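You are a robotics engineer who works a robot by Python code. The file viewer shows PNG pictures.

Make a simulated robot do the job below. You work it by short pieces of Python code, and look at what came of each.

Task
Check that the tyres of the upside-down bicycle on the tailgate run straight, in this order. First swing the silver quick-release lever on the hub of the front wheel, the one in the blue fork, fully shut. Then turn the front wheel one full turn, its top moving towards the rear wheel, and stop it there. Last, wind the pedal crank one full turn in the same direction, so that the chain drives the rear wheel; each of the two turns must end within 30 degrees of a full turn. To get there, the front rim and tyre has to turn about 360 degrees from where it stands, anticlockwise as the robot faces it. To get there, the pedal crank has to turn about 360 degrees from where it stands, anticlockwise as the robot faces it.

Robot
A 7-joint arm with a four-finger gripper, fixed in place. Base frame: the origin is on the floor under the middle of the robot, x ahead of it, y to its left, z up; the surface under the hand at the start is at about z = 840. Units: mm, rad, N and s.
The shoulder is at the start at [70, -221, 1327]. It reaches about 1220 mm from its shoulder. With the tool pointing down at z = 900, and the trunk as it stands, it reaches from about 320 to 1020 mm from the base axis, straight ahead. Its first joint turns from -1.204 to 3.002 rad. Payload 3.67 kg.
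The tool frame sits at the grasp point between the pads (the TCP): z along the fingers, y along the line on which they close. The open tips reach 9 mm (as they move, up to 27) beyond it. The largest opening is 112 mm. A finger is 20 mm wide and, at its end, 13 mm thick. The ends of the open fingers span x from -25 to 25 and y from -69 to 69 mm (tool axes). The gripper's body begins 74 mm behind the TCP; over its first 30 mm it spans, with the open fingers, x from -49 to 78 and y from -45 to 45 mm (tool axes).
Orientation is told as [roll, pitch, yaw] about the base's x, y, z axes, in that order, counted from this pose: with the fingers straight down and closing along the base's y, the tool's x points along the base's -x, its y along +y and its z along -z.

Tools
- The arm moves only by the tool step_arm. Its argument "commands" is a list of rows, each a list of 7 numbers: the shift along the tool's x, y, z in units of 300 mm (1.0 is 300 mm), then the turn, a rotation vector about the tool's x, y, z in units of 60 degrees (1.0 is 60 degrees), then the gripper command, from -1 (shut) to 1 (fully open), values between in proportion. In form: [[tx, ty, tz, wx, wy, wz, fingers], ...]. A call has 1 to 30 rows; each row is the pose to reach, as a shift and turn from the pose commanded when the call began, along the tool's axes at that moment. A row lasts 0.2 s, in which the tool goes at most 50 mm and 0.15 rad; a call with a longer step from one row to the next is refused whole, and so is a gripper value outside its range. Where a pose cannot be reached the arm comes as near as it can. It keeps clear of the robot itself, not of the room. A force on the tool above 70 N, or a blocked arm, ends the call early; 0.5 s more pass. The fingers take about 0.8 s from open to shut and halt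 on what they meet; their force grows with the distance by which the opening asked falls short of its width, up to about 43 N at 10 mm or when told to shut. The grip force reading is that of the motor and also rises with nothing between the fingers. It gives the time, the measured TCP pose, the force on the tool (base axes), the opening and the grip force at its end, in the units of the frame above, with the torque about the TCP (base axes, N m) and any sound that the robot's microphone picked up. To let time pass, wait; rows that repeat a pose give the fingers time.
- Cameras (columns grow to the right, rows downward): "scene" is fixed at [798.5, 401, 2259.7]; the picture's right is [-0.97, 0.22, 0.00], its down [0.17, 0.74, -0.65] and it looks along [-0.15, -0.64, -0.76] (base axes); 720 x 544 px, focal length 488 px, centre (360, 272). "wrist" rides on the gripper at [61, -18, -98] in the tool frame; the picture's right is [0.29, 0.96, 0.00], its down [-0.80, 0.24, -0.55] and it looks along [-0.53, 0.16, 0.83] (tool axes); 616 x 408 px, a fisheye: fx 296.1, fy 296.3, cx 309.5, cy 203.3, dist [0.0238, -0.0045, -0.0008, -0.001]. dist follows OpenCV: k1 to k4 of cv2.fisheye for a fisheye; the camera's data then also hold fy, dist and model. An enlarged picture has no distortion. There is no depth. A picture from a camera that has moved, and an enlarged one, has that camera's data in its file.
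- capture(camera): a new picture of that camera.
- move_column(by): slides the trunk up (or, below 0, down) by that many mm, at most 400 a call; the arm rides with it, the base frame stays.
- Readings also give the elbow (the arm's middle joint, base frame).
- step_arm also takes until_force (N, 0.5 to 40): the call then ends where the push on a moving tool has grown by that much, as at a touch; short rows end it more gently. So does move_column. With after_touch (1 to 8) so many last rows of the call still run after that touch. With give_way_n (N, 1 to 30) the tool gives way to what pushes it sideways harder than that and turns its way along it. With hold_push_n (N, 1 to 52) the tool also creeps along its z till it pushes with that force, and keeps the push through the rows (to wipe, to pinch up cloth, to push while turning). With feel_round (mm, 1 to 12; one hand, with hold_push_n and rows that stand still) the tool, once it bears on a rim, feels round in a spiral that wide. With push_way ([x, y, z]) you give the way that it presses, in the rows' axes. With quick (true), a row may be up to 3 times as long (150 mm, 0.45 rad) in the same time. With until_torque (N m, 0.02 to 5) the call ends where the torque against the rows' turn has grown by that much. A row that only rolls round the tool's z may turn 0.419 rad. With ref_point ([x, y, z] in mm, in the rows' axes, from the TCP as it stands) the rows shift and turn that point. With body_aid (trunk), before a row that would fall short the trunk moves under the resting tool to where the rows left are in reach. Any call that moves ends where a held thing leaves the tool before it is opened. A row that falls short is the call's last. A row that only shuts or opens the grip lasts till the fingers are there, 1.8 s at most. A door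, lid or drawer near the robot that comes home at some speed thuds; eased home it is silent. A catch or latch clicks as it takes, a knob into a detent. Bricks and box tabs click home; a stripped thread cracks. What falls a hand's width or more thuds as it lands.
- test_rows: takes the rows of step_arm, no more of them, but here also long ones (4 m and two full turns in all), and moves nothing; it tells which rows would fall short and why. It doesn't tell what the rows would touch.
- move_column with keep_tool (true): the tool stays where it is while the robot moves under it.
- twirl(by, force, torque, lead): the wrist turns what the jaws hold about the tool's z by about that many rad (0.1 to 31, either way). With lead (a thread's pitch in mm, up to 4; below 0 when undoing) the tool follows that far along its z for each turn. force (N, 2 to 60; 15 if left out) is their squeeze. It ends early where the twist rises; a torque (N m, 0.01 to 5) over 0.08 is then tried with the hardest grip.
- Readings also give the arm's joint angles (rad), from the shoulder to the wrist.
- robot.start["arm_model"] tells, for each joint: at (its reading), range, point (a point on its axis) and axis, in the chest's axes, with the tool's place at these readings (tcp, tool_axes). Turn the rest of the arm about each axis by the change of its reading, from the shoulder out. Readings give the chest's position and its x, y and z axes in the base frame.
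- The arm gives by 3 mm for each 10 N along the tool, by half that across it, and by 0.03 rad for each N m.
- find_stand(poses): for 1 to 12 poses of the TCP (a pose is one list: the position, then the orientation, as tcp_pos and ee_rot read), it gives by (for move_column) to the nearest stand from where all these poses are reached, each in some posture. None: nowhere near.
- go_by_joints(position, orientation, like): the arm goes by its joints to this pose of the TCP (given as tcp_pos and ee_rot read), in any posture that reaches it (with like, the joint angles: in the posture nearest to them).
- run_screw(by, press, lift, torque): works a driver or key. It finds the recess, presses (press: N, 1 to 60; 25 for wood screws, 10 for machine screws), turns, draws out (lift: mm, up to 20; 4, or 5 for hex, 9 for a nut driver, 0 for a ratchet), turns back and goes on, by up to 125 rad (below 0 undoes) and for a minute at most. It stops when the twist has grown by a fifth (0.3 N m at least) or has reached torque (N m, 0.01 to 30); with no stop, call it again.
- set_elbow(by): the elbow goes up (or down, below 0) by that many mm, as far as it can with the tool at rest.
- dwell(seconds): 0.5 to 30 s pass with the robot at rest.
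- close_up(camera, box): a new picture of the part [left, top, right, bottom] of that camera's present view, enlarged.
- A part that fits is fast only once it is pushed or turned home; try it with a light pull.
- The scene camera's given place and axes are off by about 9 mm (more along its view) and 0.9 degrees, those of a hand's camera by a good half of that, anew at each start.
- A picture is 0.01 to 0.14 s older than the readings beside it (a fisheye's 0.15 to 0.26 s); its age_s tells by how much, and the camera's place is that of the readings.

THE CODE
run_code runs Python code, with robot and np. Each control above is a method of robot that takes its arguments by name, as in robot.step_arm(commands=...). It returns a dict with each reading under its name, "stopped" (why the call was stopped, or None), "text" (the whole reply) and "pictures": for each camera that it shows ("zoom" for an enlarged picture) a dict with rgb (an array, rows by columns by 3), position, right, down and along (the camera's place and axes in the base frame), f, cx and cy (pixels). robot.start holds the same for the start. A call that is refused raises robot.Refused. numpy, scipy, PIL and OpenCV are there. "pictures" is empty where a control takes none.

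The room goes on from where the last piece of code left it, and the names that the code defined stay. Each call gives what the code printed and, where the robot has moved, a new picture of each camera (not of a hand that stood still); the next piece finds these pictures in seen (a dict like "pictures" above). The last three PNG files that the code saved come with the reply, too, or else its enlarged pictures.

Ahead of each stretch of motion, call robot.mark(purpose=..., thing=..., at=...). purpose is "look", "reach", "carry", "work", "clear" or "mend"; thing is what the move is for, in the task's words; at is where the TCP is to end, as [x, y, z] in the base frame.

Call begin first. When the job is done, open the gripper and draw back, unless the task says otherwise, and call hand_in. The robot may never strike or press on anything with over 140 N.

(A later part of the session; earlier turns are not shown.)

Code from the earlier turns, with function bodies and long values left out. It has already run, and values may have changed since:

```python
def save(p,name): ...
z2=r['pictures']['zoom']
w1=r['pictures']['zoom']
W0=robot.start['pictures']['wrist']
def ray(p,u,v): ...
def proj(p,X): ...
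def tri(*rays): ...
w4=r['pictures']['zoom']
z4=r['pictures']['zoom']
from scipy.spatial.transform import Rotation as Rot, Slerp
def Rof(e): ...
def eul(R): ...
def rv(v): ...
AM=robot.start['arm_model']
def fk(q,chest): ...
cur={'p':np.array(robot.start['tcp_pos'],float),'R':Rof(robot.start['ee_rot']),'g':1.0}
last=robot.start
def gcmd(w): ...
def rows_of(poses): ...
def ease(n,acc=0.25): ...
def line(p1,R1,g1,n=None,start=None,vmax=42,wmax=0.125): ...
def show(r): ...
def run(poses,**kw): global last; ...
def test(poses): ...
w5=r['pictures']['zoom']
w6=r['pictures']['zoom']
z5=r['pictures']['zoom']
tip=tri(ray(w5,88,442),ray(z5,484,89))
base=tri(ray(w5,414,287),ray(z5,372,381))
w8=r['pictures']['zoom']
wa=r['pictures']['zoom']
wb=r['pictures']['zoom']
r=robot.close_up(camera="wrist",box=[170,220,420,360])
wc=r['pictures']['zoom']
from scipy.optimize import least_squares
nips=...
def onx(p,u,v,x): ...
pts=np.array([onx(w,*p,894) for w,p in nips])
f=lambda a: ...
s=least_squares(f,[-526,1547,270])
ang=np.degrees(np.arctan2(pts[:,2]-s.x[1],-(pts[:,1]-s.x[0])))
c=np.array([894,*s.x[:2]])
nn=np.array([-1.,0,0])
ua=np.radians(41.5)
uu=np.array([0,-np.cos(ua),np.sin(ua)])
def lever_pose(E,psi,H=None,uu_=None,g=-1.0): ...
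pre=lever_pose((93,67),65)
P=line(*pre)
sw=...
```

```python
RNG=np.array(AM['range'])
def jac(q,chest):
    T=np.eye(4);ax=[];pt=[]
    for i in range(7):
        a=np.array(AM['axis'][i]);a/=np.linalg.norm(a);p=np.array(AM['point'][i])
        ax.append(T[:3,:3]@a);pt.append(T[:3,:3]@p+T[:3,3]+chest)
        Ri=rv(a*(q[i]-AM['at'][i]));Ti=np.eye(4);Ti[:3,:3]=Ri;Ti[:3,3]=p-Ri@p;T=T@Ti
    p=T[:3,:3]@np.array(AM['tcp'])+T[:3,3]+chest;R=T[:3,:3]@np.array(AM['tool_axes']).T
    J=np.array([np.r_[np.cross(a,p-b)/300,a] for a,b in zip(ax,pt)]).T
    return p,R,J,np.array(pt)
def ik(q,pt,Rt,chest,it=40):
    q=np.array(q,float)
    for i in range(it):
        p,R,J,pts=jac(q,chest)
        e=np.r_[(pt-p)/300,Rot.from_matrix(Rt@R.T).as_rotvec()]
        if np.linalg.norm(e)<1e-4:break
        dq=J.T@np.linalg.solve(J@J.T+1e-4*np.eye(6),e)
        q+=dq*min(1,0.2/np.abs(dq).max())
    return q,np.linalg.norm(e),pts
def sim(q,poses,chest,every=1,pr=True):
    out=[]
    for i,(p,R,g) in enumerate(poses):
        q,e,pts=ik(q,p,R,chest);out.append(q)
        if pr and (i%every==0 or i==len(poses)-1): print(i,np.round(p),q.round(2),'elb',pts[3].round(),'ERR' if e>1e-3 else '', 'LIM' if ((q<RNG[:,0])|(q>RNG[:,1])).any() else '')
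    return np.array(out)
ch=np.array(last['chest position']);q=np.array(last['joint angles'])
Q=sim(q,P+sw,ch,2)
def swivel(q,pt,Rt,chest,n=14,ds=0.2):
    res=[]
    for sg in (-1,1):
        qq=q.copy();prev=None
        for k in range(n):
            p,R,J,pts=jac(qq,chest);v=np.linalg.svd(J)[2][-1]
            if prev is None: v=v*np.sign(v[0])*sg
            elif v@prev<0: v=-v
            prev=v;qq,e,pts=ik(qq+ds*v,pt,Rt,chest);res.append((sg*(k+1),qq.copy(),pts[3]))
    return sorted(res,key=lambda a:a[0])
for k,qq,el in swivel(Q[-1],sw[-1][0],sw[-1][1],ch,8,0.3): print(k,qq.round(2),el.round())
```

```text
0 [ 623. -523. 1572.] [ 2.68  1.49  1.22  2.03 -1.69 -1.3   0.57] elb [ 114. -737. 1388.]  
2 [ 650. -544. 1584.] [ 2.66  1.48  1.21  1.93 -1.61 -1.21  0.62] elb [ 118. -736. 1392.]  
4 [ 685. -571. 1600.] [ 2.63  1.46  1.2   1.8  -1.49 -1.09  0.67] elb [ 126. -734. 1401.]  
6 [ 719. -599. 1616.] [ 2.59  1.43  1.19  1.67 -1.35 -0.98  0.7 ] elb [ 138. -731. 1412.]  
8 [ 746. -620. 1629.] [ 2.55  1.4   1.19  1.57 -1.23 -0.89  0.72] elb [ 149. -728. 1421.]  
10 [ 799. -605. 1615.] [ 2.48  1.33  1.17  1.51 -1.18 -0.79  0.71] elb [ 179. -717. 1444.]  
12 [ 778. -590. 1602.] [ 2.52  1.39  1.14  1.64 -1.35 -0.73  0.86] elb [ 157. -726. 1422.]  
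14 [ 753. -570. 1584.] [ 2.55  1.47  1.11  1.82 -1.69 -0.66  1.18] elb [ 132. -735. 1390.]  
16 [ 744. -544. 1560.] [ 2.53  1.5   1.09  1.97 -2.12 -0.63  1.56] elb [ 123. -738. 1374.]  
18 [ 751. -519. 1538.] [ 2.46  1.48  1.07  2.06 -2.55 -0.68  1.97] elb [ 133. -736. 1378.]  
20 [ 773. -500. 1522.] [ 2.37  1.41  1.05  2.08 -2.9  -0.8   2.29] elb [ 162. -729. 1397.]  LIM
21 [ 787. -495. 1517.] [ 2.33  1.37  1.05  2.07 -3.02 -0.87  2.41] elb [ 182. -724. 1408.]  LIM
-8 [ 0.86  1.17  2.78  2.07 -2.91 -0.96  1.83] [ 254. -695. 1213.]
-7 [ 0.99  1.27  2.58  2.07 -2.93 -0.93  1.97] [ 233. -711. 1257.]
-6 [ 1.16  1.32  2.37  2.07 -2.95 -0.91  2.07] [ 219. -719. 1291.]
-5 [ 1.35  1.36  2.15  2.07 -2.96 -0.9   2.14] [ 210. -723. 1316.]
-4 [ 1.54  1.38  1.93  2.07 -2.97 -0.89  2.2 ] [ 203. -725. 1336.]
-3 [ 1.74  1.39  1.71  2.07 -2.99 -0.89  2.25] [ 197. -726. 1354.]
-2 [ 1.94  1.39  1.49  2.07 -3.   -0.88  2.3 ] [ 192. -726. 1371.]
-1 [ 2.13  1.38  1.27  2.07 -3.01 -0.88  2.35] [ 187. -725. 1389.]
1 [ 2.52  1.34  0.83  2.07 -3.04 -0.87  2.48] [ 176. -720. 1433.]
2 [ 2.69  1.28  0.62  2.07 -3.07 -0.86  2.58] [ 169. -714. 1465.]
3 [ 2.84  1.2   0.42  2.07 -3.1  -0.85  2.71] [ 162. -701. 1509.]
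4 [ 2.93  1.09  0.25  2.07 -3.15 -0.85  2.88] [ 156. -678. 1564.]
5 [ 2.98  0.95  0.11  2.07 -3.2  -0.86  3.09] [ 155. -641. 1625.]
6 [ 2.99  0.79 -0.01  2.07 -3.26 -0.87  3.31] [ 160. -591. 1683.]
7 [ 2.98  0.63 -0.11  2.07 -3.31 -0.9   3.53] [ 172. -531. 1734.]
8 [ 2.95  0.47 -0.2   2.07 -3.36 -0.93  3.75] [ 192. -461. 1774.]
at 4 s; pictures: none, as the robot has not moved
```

```python
C=np.array([905,-527.5,1546.])
def Rroll(a):  # tool z = +X ; a=0: tool x down, tool y = +Y
    return rv([np.radians(a),0,0])@Rof([0,-np.pi/2,0])
def wheel_pose(th,dx=-15,rad=290,g=0.5,flip=0):
    t=np.radians(th)
    return (C+np.array([dx,-rad*np.cos(t),rad*np.sin(t)]),Rroll(-th+flip),g)
qf=Q[9].copy();qf[4]+=np.pi;qf[5]*=-1;qf[6]-=np.pi
for k,qq,el in swivel(qf,pre[0],pre[1],ch,10,0.4): print(k,qq.round(2),el.round())
print('lever');Qf=sim(qf,sw,ch,3)
a=wheel_pose(-25,-80)
L1=line(*a,start=sw[-1]);print('to wheel');Q2=sim(Qf[-1],L1,ch,3)
st=[wheel_pose(t) for t in range(-25,156,5)];print('stroke');Q3=sim(Q2[-1],st,ch,4)
```

```text
-10 [ 1.39  0.43  3.67  1.56  0.62  2.02 -2.74] [ 534. -453. 1275.]
-9 [ 1.3   0.59  3.52  1.56  0.86  1.88 -2.59] [ 489. -520. 1247.]
-8 [ 1.23  0.77  3.36  1.56  1.08  1.71 -2.47] [ 429. -588. 1238.]
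-7 [ 1.19  0.96  3.17  1.56  1.28  1.52 -2.39] [ 360. -648. 1252.]
-6 [ 1.22  1.14  2.95  1.56  1.46  1.33 -2.35] [ 293. -690. 1284.]
-5 [ 1.34  1.27  2.69  1.56  1.6   1.19 -2.35] [ 243. -713. 1321.]
-4 [ 1.54  1.35  2.39  1.56  1.7   1.09 -2.36] [ 211. -722. 1350.]
-3 [ 1.78  1.39  2.09  1.56  1.77  1.02 -2.37] [ 191. -726. 1372.]
-2 [ 2.03  1.4   1.79  1.56  1.82  0.97 -2.38] [ 176. -728. 1389.]
-1 [ 2.29  1.41  1.49  1.56  1.88  0.93 -2.4 ] [ 163. -728. 1405.]
1 [ 2.79  1.37  0.89  1.56  2.01  0.83 -2.45] [ 137. -725. 1444.]
2 [ 3.01  1.31  0.6   1.56  2.12  0.76 -2.5 ] [ 120. -719. 1474.]
3 [ 3.16  1.23  0.35  1.56  2.29  0.67 -2.6 ] [ 101. -706. 1516.]
4 [ 3.23  1.11  0.15  1.56  2.53  0.59 -2.75] [  84. -685. 1564.]
5 [ 3.25  1.    0.02  1.56  2.82  0.54 -2.95] [  75. -659. 1609.]
6 [ 3.25  0.9  -0.09  1.56  3.11  0.52 -3.17] [  73. -631. 1650.]
7 [ 3.22  0.8  -0.19  1.56  3.41  0.53 -3.39] [  76. -598. 1687.]
8 [ 3.19  0.69 -0.29  1.56  3.71  0.58 -3.61] [  87. -559. 1724.]
9 [ 3.13  0.56 -0.4   1.55  3.99  0.67 -3.79] [ 108. -511. 1759.]
10 [ 3.05  0.42 -0.54  1.55  4.26  0.81 -3.93] [ 143. -451. 1789.]
lever
0 [ 799. -605. 1615.] [ 2.48  1.33  1.17  1.51  1.96  0.79 -2.43] elb [ 179. -717. 1444.]  
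3 [ 764. -581. 1593.] [ 2.54  1.43  1.12  1.73  1.63  0.69 -2.13] elb [ 142. -731. 1405.]  
6 [ 744. -544. 1560.] [ 2.53  1.5   1.09  1.97  1.03  0.63 -1.58] elb [ 123. -738. 1374.]  
9 [ 760. -508. 1529.] [ 2.42  1.45  1.06  2.08  0.4   0.73 -1.  ] elb [ 146. -733. 1386.]  
11 [ 787. -495. 1517.] [ 2.33  1.37  1.05  2.07  0.12  0.87 -0.73] elb [ 182. -724. 1408.]  
to wheel
0 [ 788. -503. 1514.] [ 2.33  1.38  1.05  2.06  0.12  0.85 -0.75] elb [ 178. -725. 1405.]  
3 [ 801. -603. 1483.] [ 2.36  1.49  1.    1.91  0.2   0.53 -1.02] elb [ 137. -737. 1366.]  
6 [ 816. -721. 1445.] [ 2.43  1.53  0.89  1.67  0.66  0.21 -1.67] elb [ 122. -739. 1352.]  
9 [ 825. -790. 1423.] [ 2.54  1.49  0.72  1.49  1.9   0.12 -2.98] elb [ 129. -738. 1364.]  
stroke
0 [ 890. -790. 1423.] [ 2.12  1.37  1.09  1.33  2.33  0.1  -3.37] elb [ 193. -725. 1383.]  LIM
4 [ 890. -816. 1521.] [ 2.19  1.32  1.15  1.2   2.19  0.26 -3.59] elb [ 211. -716. 1410.]  LIM
8 [ 890. -808. 1621.] [ 2.28  1.24  1.18  1.11  2.06  0.39 -3.8 ] elb [ 231. -702. 1449.]  LIM
12 [ 890. -765. 1712.] [ 2.38  1.15  1.18  1.08  1.92  0.48 -3.97] elb [ 248. -682. 1493.]  LIM
16 [ 890. -694. 1784.] [ 2.47  1.07  1.15  1.11  1.76  0.52 -4.09] elb [ 256. -661. 1537.]  LIM
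20 [ 890. -603. 1826.] [ 2.54  0.99  1.1   1.2   1.58  0.55 -4.16] elb [ 259. -639. 1575.]  LIM
24 [ 890. -502. 1835.] [ 2.6   0.93  1.04  1.33  1.37  0.57 -4.19] elb [ 260. -617. 1607.]  LIM
28 [ 890. -405. 1809.] [ 2.63  0.87  0.98  1.48  1.13  0.6  -4.2 ] elb [ 264. -597. 1631.]  LIM
32 [ 890. -322. 1751.] [ 2.63  0.81  0.92  1.63  0.89  0.66 -4.21] elb [ 275. -579. 1646.]  LIM
36 [ 890. -265. 1669.] [ 2.6   0.77  0.86  1.77  0.66  0.73 -4.26] elb [ 292. -565. 1650.]  LIM
at 4 s; pictures: none, as the robot has not moved
```

```python
FL=np.diag([-1.,-1,1])
def lever_pose2(E,psi,g=-1.0):
    p,R,_=lever_pose(E,psi); return (p,R@FL,g)
pre=lever_pose2((93,67),65,1.0)
sw=[lever_pose2((70,17),65)]+[lever_pose2((62*np.cos(np.radians(a)),62*np.sin(np.radians(a))),65+40*(a-20)/150) for a in range(20,171,15)]
q0=np.array(last['joint angles'])
for guess in ([2.29,1.41,1.49,1.56,1.88,0.93,0.74],[2.55,1.4,1.19,1.57,1.91,0.89,0.72]):
    qt,e,pts=ik(guess,pre[0],pre[1],ch);print(qt.round(2),e)
    for s_ in np.linspace(0,1,11):
        p,R,pts=fk(q0+(qt-q0)*s_,ch)
        cs=[p+R@np.array(c_) for c_ in [(25,69,9),(-25,69,9),(25,-69,9),(-25,-69,9),(90,0,-90)]]
        print(round(s_,1),p.round(),'maxx',max(c_[0] for c_ in cs).round())
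Qf=sim(qt,sw,ch,4)
a=wheel_pose(5,-80,flip=180)
L1=line(*a,start=sw[-1]);print('to wheel');Q2=sim(Qf[-1],L1,ch,3)
st=[wheel_pose(t,flip=180) for t in range(5,186,5)];print('stroke');Q3=sim(Q2[-1],st,ch,6)
cr=[(np.array([745,50-170*np.cos(t),1450+170*np.sin(t)]),Rroll(0),0) for t in np.radians(np.arange(-70,291,15))]
L2=line(*cr[0],start=st[-1]);Q4=sim(Q3[-1],L2,ch,5);print('crank');Q5=sim(Q4[-1],cr,ch,3)
```

```text
[2.29 1.41 1.49 1.56 1.88 0.93 0.74] 4.353413611233656e-05
0.0 [ 619. -520. 1571.] maxx 640.0
0.1 [ 623. -452. 1591.] maxx 659.0
0.2 [ 615. -408. 1641.] maxx 662.0
0.3 [ 609. -400. 1710.] maxx 659.0
0.4 [ 615. -429. 1777.] maxx 662.0
0.5 [ 636. -489. 1822.] maxx 676.0
0.6 [ 670. -559. 1832.] maxx 700.0
0.7 [ 710. -620. 1804.] maxx 730.0
0.8 [ 742. -653. 1749.] maxx 761.0
0.9 [ 758. -653. 1684.] maxx 773.0
1.0 [ 749. -623. 1630.] maxx 768.0
[2.55 1.4  1.19 1.56 1.93 0.88 0.72] 2.6811425958571927e-08
0.0 [ 619. -520. 1571.] maxx 640.0
0.1 [ 623. -452. 1588.] maxx 659.0
0.2 [ 615. -408. 1636.] maxx 662.0
0.3 [ 610. -398. 1702.] maxx 660.0
0.4 [ 617. -427. 1768.] maxx 663.0
0.5 [ 640. -485. 1813.] maxx 678.0
0.6 [ 675. -554. 1824.] maxx 703.0
0.7 [ 714. -615. 1797.] maxx 736.0
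0.8 [ 745. -649. 1744.] maxx 764.0
0.9 [ 759. -651. 1681.] maxx 775.0
1.0 [ 749. -623. 1630.] maxx 768.0
0 [ 799. -605. 1615.] [2.48 1.33 1.16 1.51 1.96 0.79 0.71] elb [ 179. -717. 1444.]  
4 [ 753. -570. 1584.] [2.55 1.47 1.11 1.82 1.45 0.66 1.18] elb [ 132. -735. 1390.]  
8 [ 751. -519. 1538.] [2.46 1.48 1.07 2.06 0.59 0.68 1.97] elb [ 133. -736. 1378.]  
11 [ 787. -495. 1517.] [2.33 1.37 1.05 2.07 0.12 0.87 2.41] elb [ 182. -724. 1408.]  
to wheel
0 [ 788. -502. 1518.] [2.34 1.37 1.05 2.06 0.12 0.85 2.38] elb [ 178. -725. 1406.]  
3 [ 799. -597. 1534.] [2.44 1.45 0.99 1.89 0.3  0.55 1.9 ] elb [ 144. -734. 1384.]  
6 [ 813. -714. 1554.] [2.64 1.45 0.81 1.62 0.99 0.29 0.88] elb [ 134. -734. 1392.]  
9 [ 824. -809. 1570.] [ 2.62  1.39  0.81  1.34  1.98  0.32 -0.37] elb [ 152. -727. 1420.]  
10 [ 825. -816. 1571.] [ 2.6   1.38  0.83  1.32  2.03  0.33 -0.44] elb [ 155. -727. 1421.]  
stroke
0 [ 890. -816. 1571.] [ 2.38  1.26  0.96  1.15  2.3   0.29 -0.66] elb [ 216. -706. 1450.]  
6 [ 890. -765. 1712.] [ 2.51  1.12  0.95  1.08  2.09  0.41 -0.89] elb [ 236. -676. 1520.]  
12 [ 890. -650. 1809.] [ 2.64  0.98  0.87  1.15  1.84  0.45 -1.03] elb [ 240. -638. 1590.]  
18 [ 890. -502. 1835.] [ 2.76  0.84  0.74  1.33  1.5   0.43 -1.01] elb [ 231. -593. 1655.]  
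24 [ 890. -361. 1784.] [ 2.79  0.73  0.66  1.55  1.03  0.48 -0.89] elb [ 235. -551. 1696.]  
30 [ 890. -265. 1669.] [ 2.74  0.66  0.63  1.77  0.62  0.63 -0.91] elb [ 264. -523. 1705.]  
36 [ 890. -239. 1521.] [ 2.65  0.61  0.51  1.93  0.28  0.79 -1.04] elb [ 306. -502. 1697.]  
0 [ 887. -234. 1516.] [ 2.64  0.6   0.52  1.94  0.28  0.81 -1.03] elb [ 308. -501. 1697.]  
5 [ 818. -123. 1405.] [ 2.5   0.49  0.62  2.15  0.25  1.17 -0.88] elb [ 375. -448. 1684.]  
10 [ 748.  -12. 1295.] [ 2.29  0.28  0.72  2.24  0.29  1.52 -0.74] elb [ 468. -341. 1642.]  
11 [ 745.   -8. 1290.] [ 2.28  0.27  0.73  2.24  0.29  1.54 -0.73] elb [ 472. -336. 1639.]  
crank
0 [ 745.   -8. 1290.] [ 2.28  0.27  0.73  2.24  0.29  1.54 -0.73] elb [ 472. -336. 1639.]  
3 [ 745. -104. 1378.] [ 2.5   0.49  0.65  2.31  0.27  1.33 -0.82] elb [ 376. -444. 1685.]  
6 [ 745. -110. 1508.] [ 2.71  0.53  0.68  2.24  0.47  1.13 -0.96] elb [ 288. -463. 1734.]  
9 [ 745.  -22. 1604.] [ 2.79  0.37  0.8   2.09  0.73  1.06 -1.06] elb [ 265. -387. 1781.]  
12 [ 745.  108. 1610.] [ 2.74  0.15  0.9   1.94  0.87  1.12 -1.05] elb [ 292. -271. 1796.]  
15 [ 745.  204. 1522.] [ 2.63 -0.05  0.93  1.88  0.86  1.23 -0.92] elb [ 342. -167. 1769.]  
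18 [ 745.  210. 1392.] [ 2.5  -0.15  0.86  1.93  0.75  1.36 -0.73] elb [ 395. -117. 1721.]  
21 [ 745.  122. 1296.] [ 2.41 -0.11  0.72  2.08  0.58  1.45 -0.55] elb [ 436. -141. 1690.]  
24 [ 745.   -8. 1290.] [ 2.45  0.05  0.55  2.24  0.38  1.44 -0.46] elb [ 427. -230. 1707.]
at 4 s; pictures: none, as the robot has not moved
```

```python
robot.mark(purpose="reach",thing="quick-release lever",at=[float(v) for v in pre[0].round()])
try:
    r=robot.go_by_joints(position=[float(v) for v in pre[0]],orientation=[float(v) for v in eul(pre[1])],like=[2.4,1.41,1.35,1.56,1.9,0.91,0.73])
    last=r;show(r);cur.update(p=pre[0].copy(),R=pre[1].copy())
    W2=robot.capture(camera="wrist")['pictures']['wrist']
    print(proj(W2,tip[0]),proj(W2,base[0]))
except robot.Refused as e: print('refused',e)
```

```text
{'stopped': None, 'time': 11.0, 'tcp_pos': [748.3, -622.8, 1630.3], 'ee_rot': [-1.212, 0.646, 2.125], 'ft_force': [-0.7, -0.1, 0.2], 'torque': [0.0, -0.02, 0.03], 'grip_width': 112.2, 'grip_force': 0.0, 'joint angles': [2.489, 1.391, 1.269, 1.566, 1.899, 0.897, 0.754], 'elbow': [156.4, -726.8, 1416.8], 'chest position': [0.2, -6.5, 1324.6]}
[]
[291.61906183 191.87766666] [282.14453902 195.68177969]
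at 11 s; pictures: scene, wrist
```

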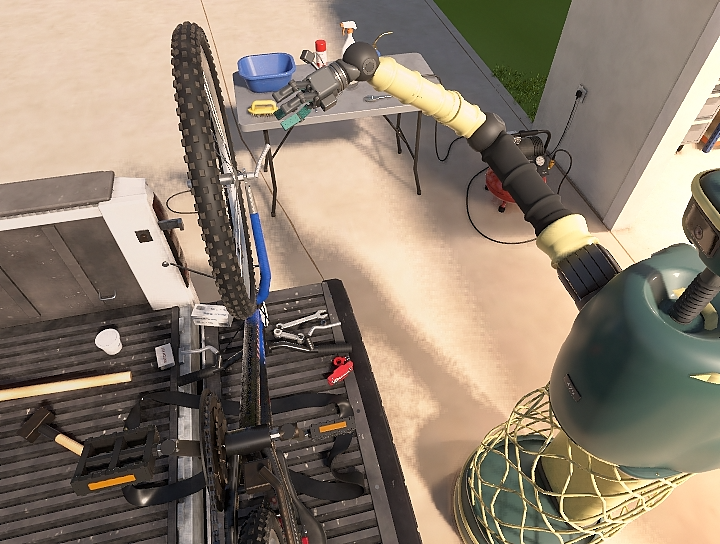

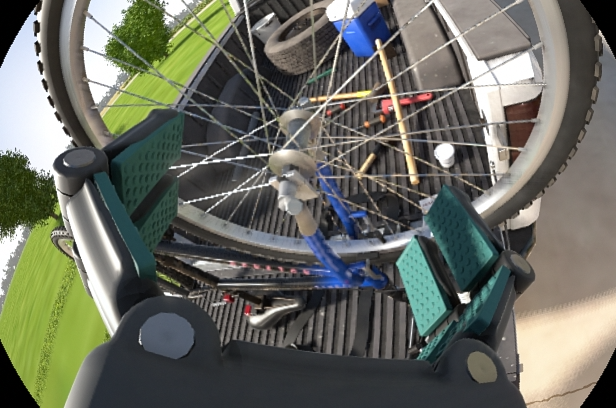

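```python
r=robot.close_up(camera="wrist",box=[245,110,345,235]); w9=r['pictures']['zoom']; save(w9,'w9.png')
print({a:b for a,b in w9.items() if a!='rgb'})
r=robot.close_up(camera="scene",box=[225,65,345,195]); z6=r['pictures']['zoom']; save(z6,'z6.png')
print({a:b for a,b in z6.items() if a!='rgb'})
r=robot.close_up(camera="wrist",box=[180,150,460,300]); w10=r['pictures']['zoom']; save(w10,'w10.png')
print({a:b for a,b in w10.items() if a!='rgb'})
```

```text
{'position': array([ 685.2, -683.1, 1709.3]), 'right': array([ 0.1182, -0.8303, -0.5447]), 'down': array([-0.8398,  0.2091, -0.5009]), 'along': array([ 0.5298,  0.5166, -0.6726]), 'f': 1402.6, 'cx': 380.8, 'cy': 462.9, 'age_s': 0.224}
{'position': array([ 798.5,  401. , 2259.7]), 'right': array([-0.9745,  0.2243,  0.    ]), 'down': array([ 0.17  ,  0.7384, -0.6526]), 'along': array([-0.1464, -0.636 , -0.7577]), 'f': 2040.6, 'cx': 673.8, 'cy': 866.2, 'age_s': 0.046}
{'position': array([ 685.2, -683.1, 1709.3]), 'right': array([ 0.1182, -0.8303, -0.5447]), 'down': array([-0.8398,  0.2091, -0.5009]), 'along': array([ 0.5298,  0.5166, -0.6726]), 'f': 582.8, 'cx': 281.0, 'cy': 258.0, 'age_s': 0.224}
at 11 s; pictures: w9.png, z6.png, w10.png
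```

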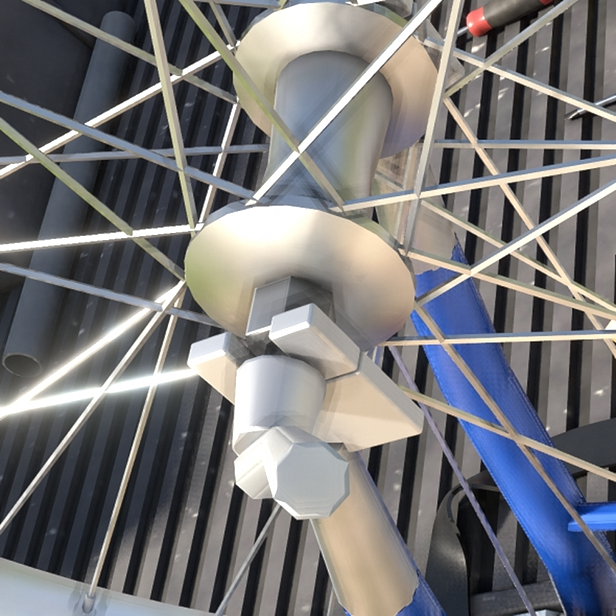

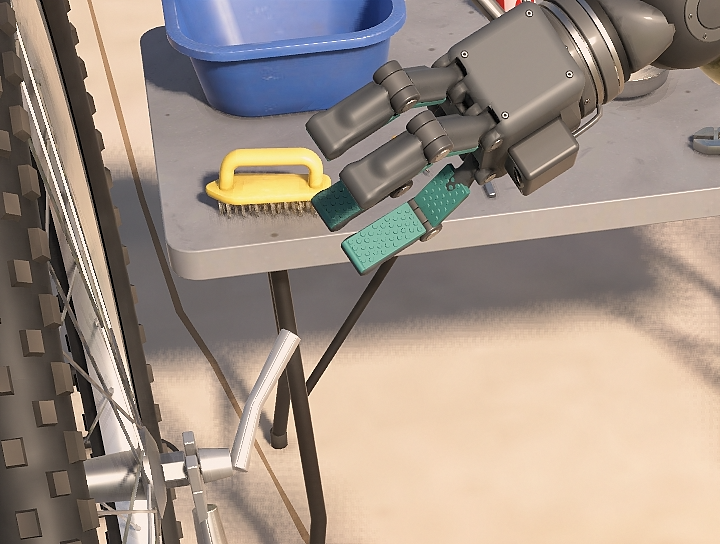

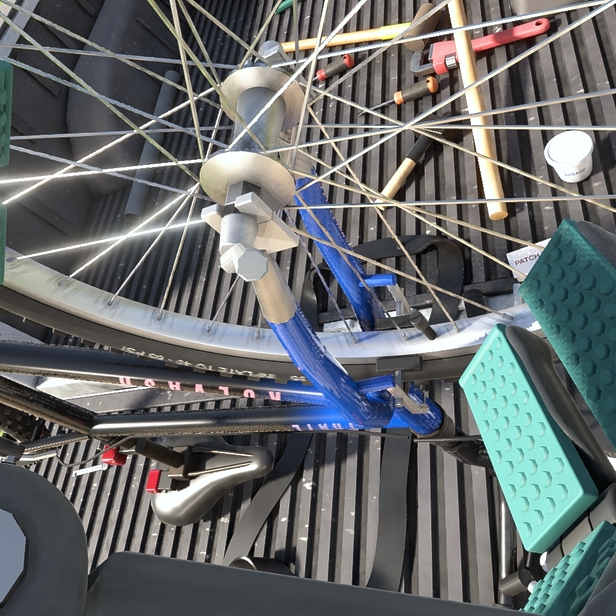

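```python
print('tip ww',tri(ray(w5,88,442),ray(w9,309,481)))
print('corner ww',tri(ray(w8,238,108),ray(w9,421,434)))
print('prong ww',tri(ray(w8,377,424),ray(w9,189,364)))
print('valve',tri(ray(wa,75,132),ray(w10,416,317)))
print('blue',tri(ray(w6,379,236),ray(w10,282,318)))
Rt=Rof(last['ee_rot']);pt=np.array(last['tcp_pos'])
for c_ in [(25,-56,9),(5,-56,9),(-5,-56,9),(-25,-56,9),(25,56,9),(5,56,9),(-5,56,9),(-25,56,9)]:
    X=pt+Rt@np.array(c_);print(c_,'wrist x2',(proj(W2,X)*2).round(1),'z6',proj(z6,X).round(1))
r=robot.close_up(camera="wrist",box=[140,100,200,230]); fa=r['pictures']['zoom']; save(fa,'fa.png')
r=robot.close_up(camera="wrist",box=[385,175,475,275]); fb=r['pictures']['zoom']; save(fb,'fb.png')
r=robot.close_up(camera="scene",box=[270,85,320,135]); fc=r['pictures']['zoom']; save(fc,'fc.png')
for c_ in [(25,-56,9),(5,-56,9),(-5,-56,9),(-25,-56,9),(25,56,9),(5,56,9),(-5,56,9),(-25,56,9)]:
    X=pt+Rt@np.array(c_);print(c_,proj(fa if c_[1]<0 else fb,X).round(1),proj(fc,X).round(1))
```

```text
tip ww (array([ 783.2, -574.7, 1585.9]), [1.5, 1.5])
corner ww (array([ 841.6, -543.6, 1517.6]), [1.1, 1.1])
prong ww (array([ 842.3, -513.2, 1556. ]), [1.6, 1.6])
valve (array([ 896.9, -528.1, 1328.6]), [0.2, 0.2])
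blue (array([ 833.4, -503. , 1468.1]), [1.2, 1.2])
(25, -56, 9) wrist x2 [377.7 202.3] z6 [306.4 166.8]
(5, -56, 9) wrist x2 [367.3 294.4] z6 [328.3 199. ]
(-5, -56, 9) wrist x2 [363.9 336. ] z6 [339.2 215.1]
(-25, -56, 9) wrist x2 [359.7 410.1] z6 [360.9 247.2]
(25, 56, 9) wrist x2 [897.5 350. ] z6 [312.4 231.5]
(5, 56, 9) wrist x2 [856.5 421.5] z6 [332.2 260.7]
(-5, 56, 9) wrist x2 [837. 454.] z6 [342.1 275.2]
(-25, 56, 9) wrist x2 [800.2 512.4] z6 [361.8 304.2]
(25, -56, 9) [405.  34.] [112.  216.1]
(5, -56, 9) [395.  247.1] [168.8 300. ]
(-5, -56, 9) [390.6 339.3] [197.1 341.8]
(-25, -56, 9) [383.  500.9] [253.7 425.2]
(25, 56, 9) [405.1   5.2] [127.5 384.4]
(5, 56, 9) [268.2 214.9] [179.  460.2]
(-5, 56, 9) [207.7 307.4] [204.7 498. ]
(-25, 56, 9) [100.  472.5] [256.  573.4]
at 11 s; pictures: fa.png, fb.png, fc.png
```

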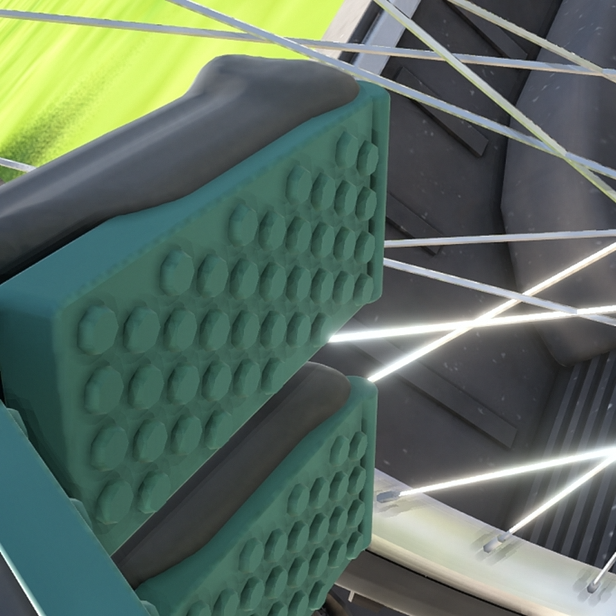

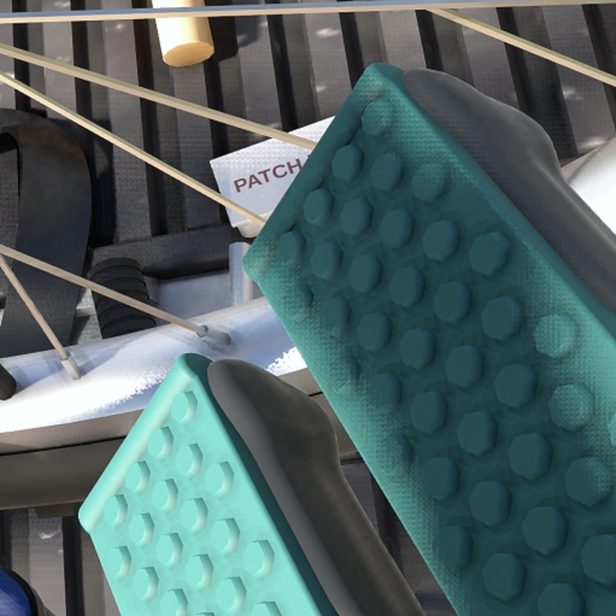

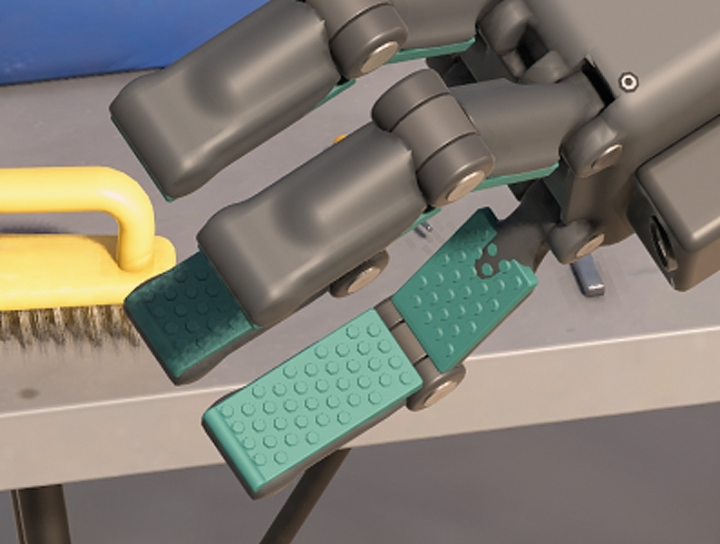

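```python
r=robot.close_up(camera="wrist",box=[60,0,170,140]); wd=r['pictures']['zoom']; save(wd,'wd.png')
r=robot.close_up(camera="wrist",box=[450,10,570,210]); we=r['pictures']['zoom']; save(we,'we.png')
r=robot.close_up(camera="wrist",box=[180,180,430,290]); wf=r['pictures']['zoom']; save(wf,'wf.png')
C_=np.array([897,-528,1546.])
for k in range(36):
    t=np.radians(-4.8+10*k);X=C_+252*np.array([0,-np.cos(t),np.sin(t)])
    for nm,w in (('wd',wd),('we',we),('wf',wf)):
        p=proj(w,X)
        if (p>0).all() and (p<616).all() and (X-w['position'])@w['along']>0: print(k,nm,p.round())
```

```text
0 we [363. 292.]
1 we [392. 158.]
11 wd [166. 102.]
12 wd [202. 259.]
13 wd [256. 387.]
14 wd [318. 491.]
15 wd [383. 574.]
19 wf [  5. 229.]
20 wf [ 64. 258.]
21 wf [122. 280.]
22 wf [179. 298.]
23 wf [236. 311.]
24 wf [292. 320.]
25 wf [349. 324.]
26 wf [407. 325.]
27 wf [465. 321.]
28 wf [525. 312.]
29 wf [588. 298.]
31 we [ 89. 613.]
32 we [145. 579.]
33 we [203. 534.]
34 we [261. 475.]
35 we [316. 395.]
at 11 s; pictures: wd.png, we.png, wf.png
```

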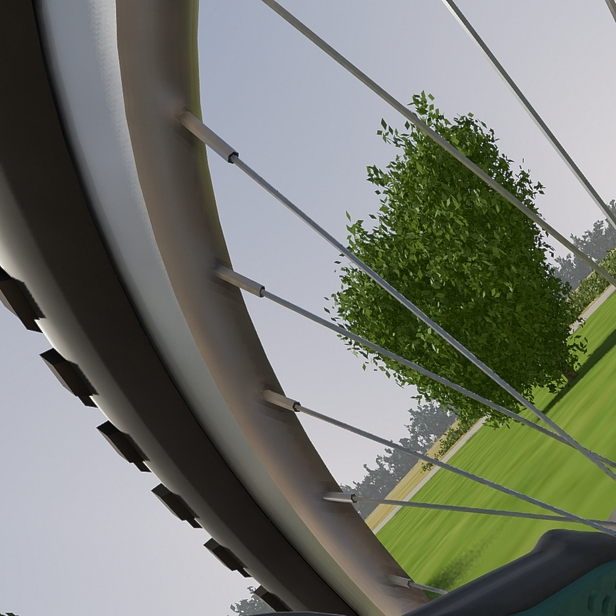

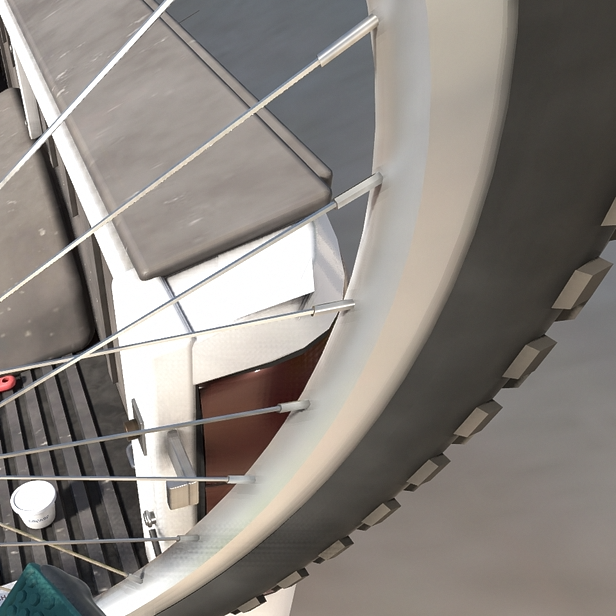

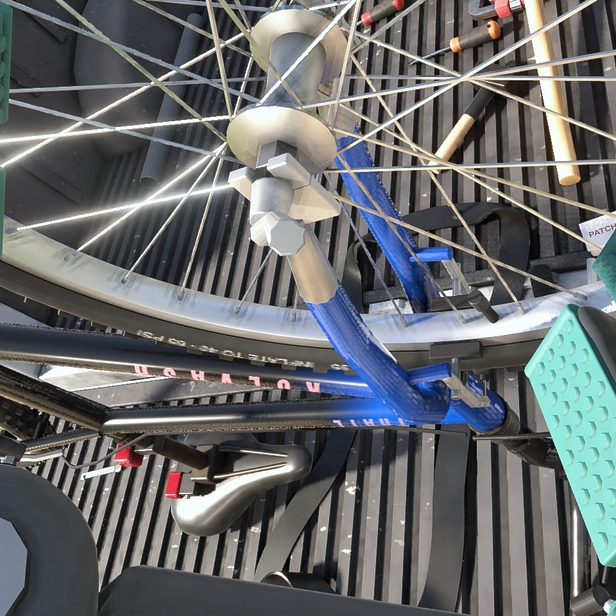

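```python
CAMP=np.array([61,-18,-98.])
def toolpose(r): return np.array(r['tcp_pos'],float),Rof(r['ee_rot'])
def corr(p,a):
    # a: dict with wrist (6: shift, turn in camera axes) and scene (6)
    q=dict(p);B=np.column_stack([p['right'],p['down'],p['along']])
    v=a['s'] if abs(p['position'][2]-2259.7)<0.01 else a['w']
    B2=B@rv(v[3:]);q['position']=np.array(p['position'])+B@v[:3]
    q['right'],q['down'],q['along']=B2.T;return q
k1=np.round((ang+4.8)/10).astype(int)
NIP=[(w,p,k) for (w,p),k in zip(nips,k1)]
NIP+=[(we,p,k) for k,p in {2:(376,21),1:(381,177),0:(354,305),35:(309,405),34:(251,481),33:(197,538),32:(141,579)}.items()]
NIP+=[(wd,p,k) for k,p in {11:(183,116),12:(220,271),13:(266,395),14:(327,497),15:(391,579)}.items()]
NIP+=[(wf,p,k) for k,p in {19:(8,232),20:(68,258),21:(124,282),22:(181,299),23:(237,313),26:(406,327),27:(463,322),28:(523,312),29:(585,298)}.items()]
PTS={'tip':[(w5,(88,442)),(w9,(309,481)),(z5,(484,89))],
 'base':[(w5,(414,287)),(z5,(372,381))],
 'bend':[(w5,(280,346)),(z5,(403,243)),(w9,(268,466))],
 'corner':[(w8,(238,108)),(w9,(421,434))],
 'prong':[(w8,(377,424)),(w9,(189,364))],
 'valve':[(wa,(75,132)),(w10,(416,317))],
 'boss':[(z4,(198,250)),(w1,(338,342))],
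 'refl':[(z4,(468,223)),(w4,(293,333))],
 'red':[(z2,(594,184)),(W0,(194,35))],
 'cup':[(z2,(100,106)),(we,(33,494))]}
FING=[((25,-56),(fa,(388,88)),(110,118)),((5,-56),(fa,(383,300)),(168,202)),((-5,-56),(fa,(376,380)),None),((-25,-56),(fa,(371,545)),(255,328)),
      ((25,56),(fb,(372,63)),(123,300)),((5,56),(fb,(243,268)),(176,384)),((-5,56),(fb,(187,354)),(202,418)),((-25,56),(fb,(79,517)),(253,499))]
pt2,Rt2=toolpose(last)
names=list(PTS)
X0=np.array([tri(*[ray(w,*p) for w,p in PTS[n]])[0] for n in names])
def unpack(a): return {'w':a[:6],'s':a[6:12]},a[12:19],a[19:22],a[22:].reshape(-1,3)
def angres(w,X,p,sig):  # residual in mrad / sig
    o,d=ray(w,*p);v=X-o;v/=np.linalg.norm(v);e=np.cross(d,v)*1000/sig
    return [e@w['right'],e@w['down'],e@w['along']]
def res(a):
    cal,wh,fg,X=unpack(a);out=[]
    out+=list(a[:3]/3)+list(a[3:6]/0.006)+list(a[6:9]/6)+list(a[9:12]/0.01)+list(fg/[0.7,1.0,1.5])
    Rw=rv([0,wh[5],wh[6]])
    for w,p,k in NIP:
        t=wh[4]+np.radians(10)*k
        out+=angres(corr(w,cal),wh[:3]+Rw@np.array([0,-np.cos(t),np.sin(t)])*wh[3],p,4)
    for n,x in zip(names,X):
        for w,p in PTS[n]:
            cw=corr(w,cal);out+=angres(cw,x,p,1.5 if abs(w['position'][2]-2259.7)<0.01 else 4)
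    for (x,y),(w,p),ps in FING:
        Xf=pt2+Rt2@np.array([x+(fg[0] if abs(x)>10 else -fg[0])*np.sign(x),y+fg[1]*np.sign(y),9+fg[2]])
        out+=angres(corr(w,cal),Xf,p,5)
        if ps: out+=angres(corr(fc,cal),Xf,ps,1.5)
    return np.array(out)
a0=np.r_[np.zeros(12),897,-528,1546,252,np.radians(-4.8),0,0,0,0,0,X0.ravel()]
sol=least_squares(res,a0,x_scale='jac',loss='soft_l1')
cal,wh,fg,X=unpack(sol.x)
print('rms',np.sqrt(np.mean(sol.fun**2)));print('wrist',cal['w'][:3].round(1),np.degrees(cal['w'][3:]).round(2));print('scene',cal['s'][:3].round(1),np.degrees(cal['s'][3:]).round(2))
print('wheel',wh[:4].round(1),np.degrees(wh[4:]).round(2),'fg',fg.round(1))
PX=dict(zip(names,X))
for n in names: print(n,PX[n].round(1))
```

```text
rms 0.36248882580463077
wrist [ 1.1 -3.9 -2.2] [0.19 0.26 0.25]
scene [ 1.1 11.6  3.1] [-0.25 -0.02 -0.11]
wheel [ 908.8 -525.8 1538.5  261.2] [-5.04 -0.15 -0.25] fg [ 0.3  0.6 -0.1]
tip [ 791.1 -574.  1581.5]
base [ 831.8 -521.7 1536.5]
bend [ 815.9 -544.8 1557.2]
corner [ 852.1 -541.9 1510.4]
prong [ 853.  -510.4 1550.6]
valve [ 910.5 -525.4 1312.3]
boss [ 842.8   57.1 1441.9]
refl [ 763.7   13.5 1321.5]
red [ 684.8 -372.9  811.4]
cup [1409.2 -627.3  898.4]
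at 11 s; pictures: none, as the robot has not moved
```

```python
H=np.array([833,-525.6,1538.5]); ua=np.radians(41.6); uu=np.array([0,-np.cos(ua),np.sin(ua)])
C=np.array([909.5,-525.8,1538.5])
st=lever_pose2((69,21),65,-1.0)
P=line(*st,n=7)
P=[(p,R,-1.0) for p,R,g in P]
def arcp(a,rad=62): 
    return lever_pose2((rad*np.cos(np.radians(a)),rad*np.sin(np.radians(a))),65+38*np.clip((a-20)/150,0,1))
SW=[arcp(a) for a in range(20,141,5)]
print(st[0],SW[0][0],SW[-1][0])
robot.mark(purpose="reach",thing="quick-release lever",at=[float(v) for v in st[0].round()])
r=run(P)
if not r['stopped'] and np.linalg.norm(r['ft_force'])<5:
    robot.mark(purpose="work",thing="quick-release lever",at=[float(v) for v in SW[-1][0].round()])
    r=run(SW,until_force=14)
r=robot.close_up(camera="scene",box=[215,120,335,220]); z7=r['pictures']['zoom']; save(z7,'z7.png')
```

```text
[ 798.09514629 -602.67434354 1606.92980432] [ 797.88989741 -594.64369684 1599.79986254] [ 763.91428732 -506.79539749 1521.80449264]
{'stopped': None, 'time': 13.6, 'tcp_pos': [797.7, -601.6, 1607.0], 'ee_rot': [-1.212, 0.64, 2.126], 'ft_force': [-1.0, 0.9, 0.3], 'torque': [0.0, 0.03, -0.03], 'grip_width': 0.0, 'grip_force': 34.9, 'joint angles': [2.377, 1.339, 1.293, 1.532, 1.902, 0.81, 0.75], 'elbow': [183.6, -718.3, 1428.7], 'chest position': [1.3, -4.9, 1325.8]}
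["joints allow a turn about the tool's z of: [2.269, -3.665]"]
{'stopped': None, 'time': 20.2, 'tcp_pos': [763.7, -507.1, 1522.9], 'ee_rot': [-1.655, 0.724, 1.448], 'ft_force': [1.0, 0.9, -0.3], 'torque': [-0.01, -0.04, 0.0], 'grip_width': 0.0, 'grip_force': 34.8, 'joint angles': [2.288, 1.457, 1.201, 2.07, 0.447, 0.716, 2.086], 'elbow': [149.4, -730.4, 1376.5], 'chest position': [-0.1, -1.7, 1325.4]}
["joints allow a turn about the tool's z of: [0.873, -5.236]"]
at 20 s; pictures: scene, wrist, z7.png
```

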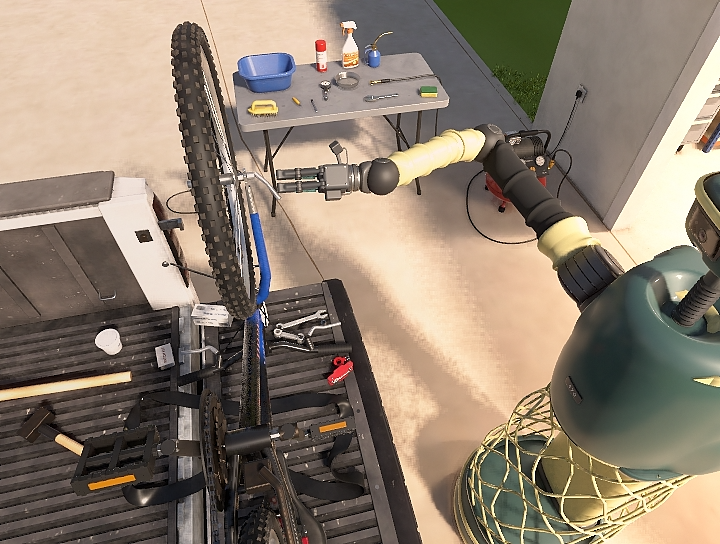

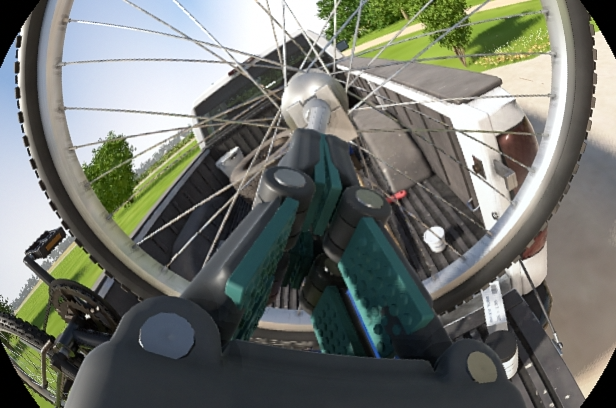

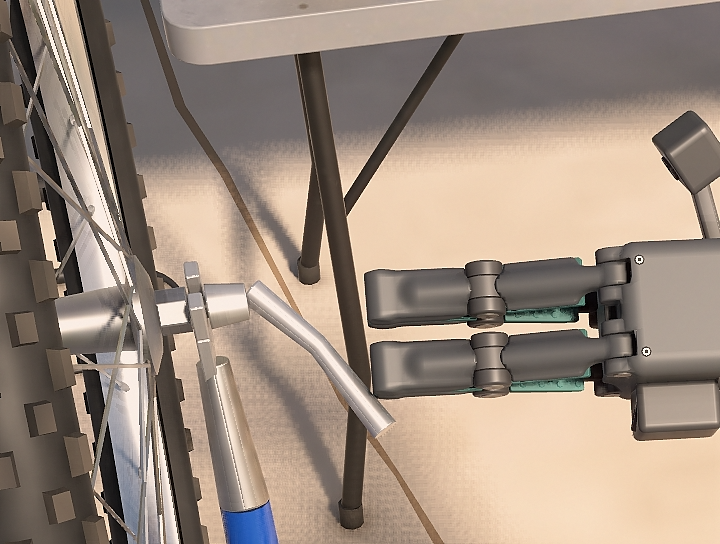

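```python
SW2=[arcp(a) for a in list(range(144,165,4))+list(range(166,193,2))]
robot.mark(purpose="work",thing="quick-release lever",at=[float(v) for v in arcp(176)[0].round()])
r=run(SW2,until_force=20)
def Eof(r):
    p,R=toolpose(r);e=p-25*R[:,0]+27*R[:,2]-H
    return e@uu,e@nn,np.degrees(np.arctan2(e@nn,e@uu))%360
print(Eof(r))
r=robot.close_up(camera="scene",box=[215,140,335,240]); z8=r['pictures']['zoom']; save(z8,'z8.png')
```

```text
{'stopped': None, 'time': 24.9, 'tcp_pos': [803.9, -490.6, 1513.2], 'ee_rot': [-1.766, 0.703, 1.282], 'ft_force': [-19.5, 3.3, 3.8], 'torque': [0.06, 0.19, 0.29], 'grip_width': 0.0, 'grip_force': 34.7, 'joint angles': [2.194, 1.349, 1.19, 2.03, 0.154, 0.824, 2.365], 'elbow': [196.0, -721.4, 1402.5], 'chest position': [-2.5, -0.7, 1325.5]}
["joints allow a turn about the tool's z of: [0.698, -6.283]"]
(np.float64(-61.50634747418291), np.float64(-2.686459585323405), np.float64(182.50096180907985))
at 25 s; pictures: scene, wrist, z8.png
```

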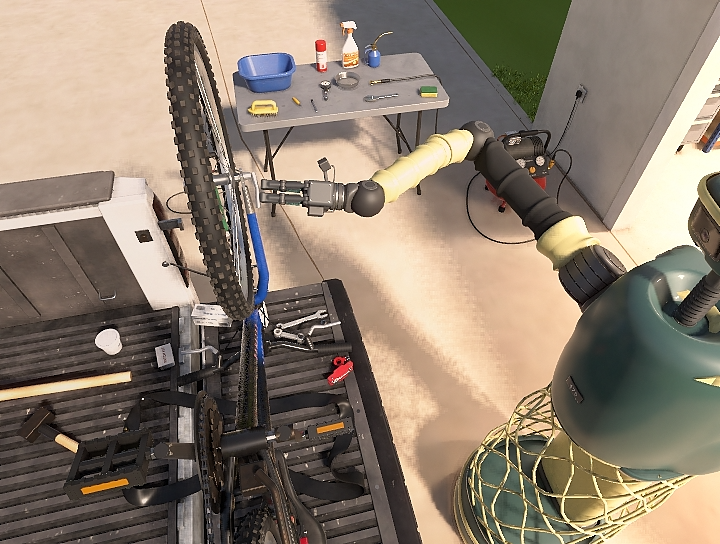

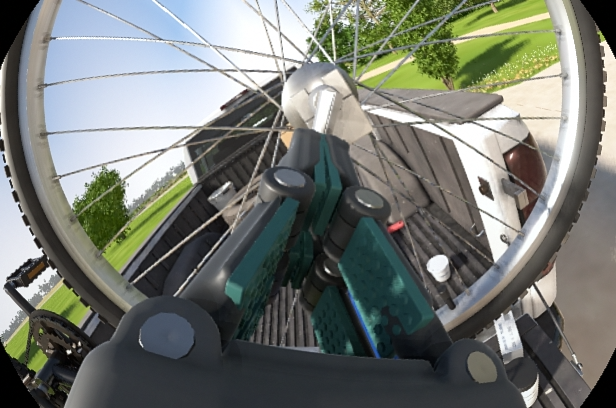

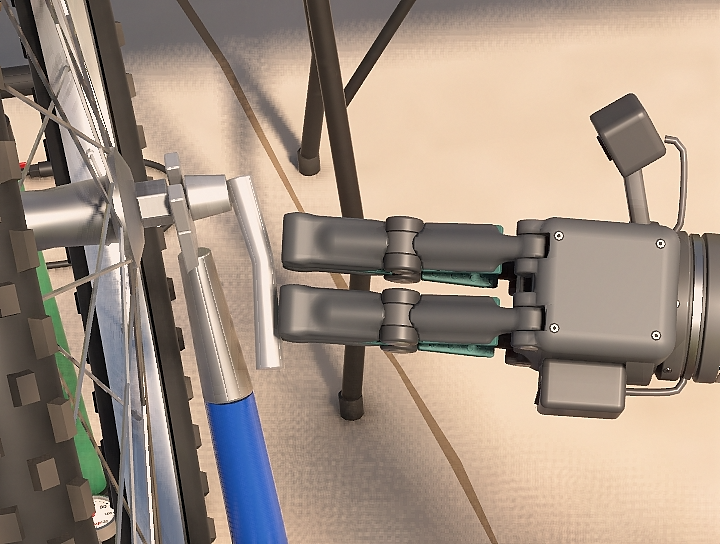

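```python
p0=cur['p'].copy();Rk=cur['R'].copy()
P=[(p0+np.array([-d,0,0]),Rk,-1.0) for d in [1.5,3,5,7,9,11,13,15,18,22,28,34,38]]
robot.mark(purpose="clear",thing="quick-release lever",at=[float(v) for v in P[-1][0].round()])
r=run(P)
r=robot.close_up(camera="scene",box=[215,140,335,240]); z9=r['pictures']['zoom']; save(z9,'z9.png')
r=robot.close_up(camera="scene",box=[225,160,285,220]); z10=r['pictures']['zoom']; save(z10,'z10.png')
r=robot.close_up(camera="scene",box=[60,350,400,544]); z11=r['pictures']['zoom']; save(z11,'z11.png')
```

```text
{'stopped': None, 'time': 28.0, 'tcp_pos': [775.4, -492.2, 1508.5], 'ee_rot': [-1.769, 0.704, 1.271], 'ft_force': [-0.4, -0.2, 0.1], 'torque': [-0.03, 0.0, 0.0], 'grip_width': 0.0, 'grip_force': 34.9, 'joint angles': [2.217, 1.405, 1.19, 2.1, 0.169, 0.853, 2.332], 'elbow': [172.5, -727.8, 1388.3], 'chest position': [0.2, 0.6, 1326.6]}
["joints allow a turn about the tool's z of: [0.698, -5.76]"]
at 28 s; pictures: scene, wrist, z9.png, z10.png, z11.png
```

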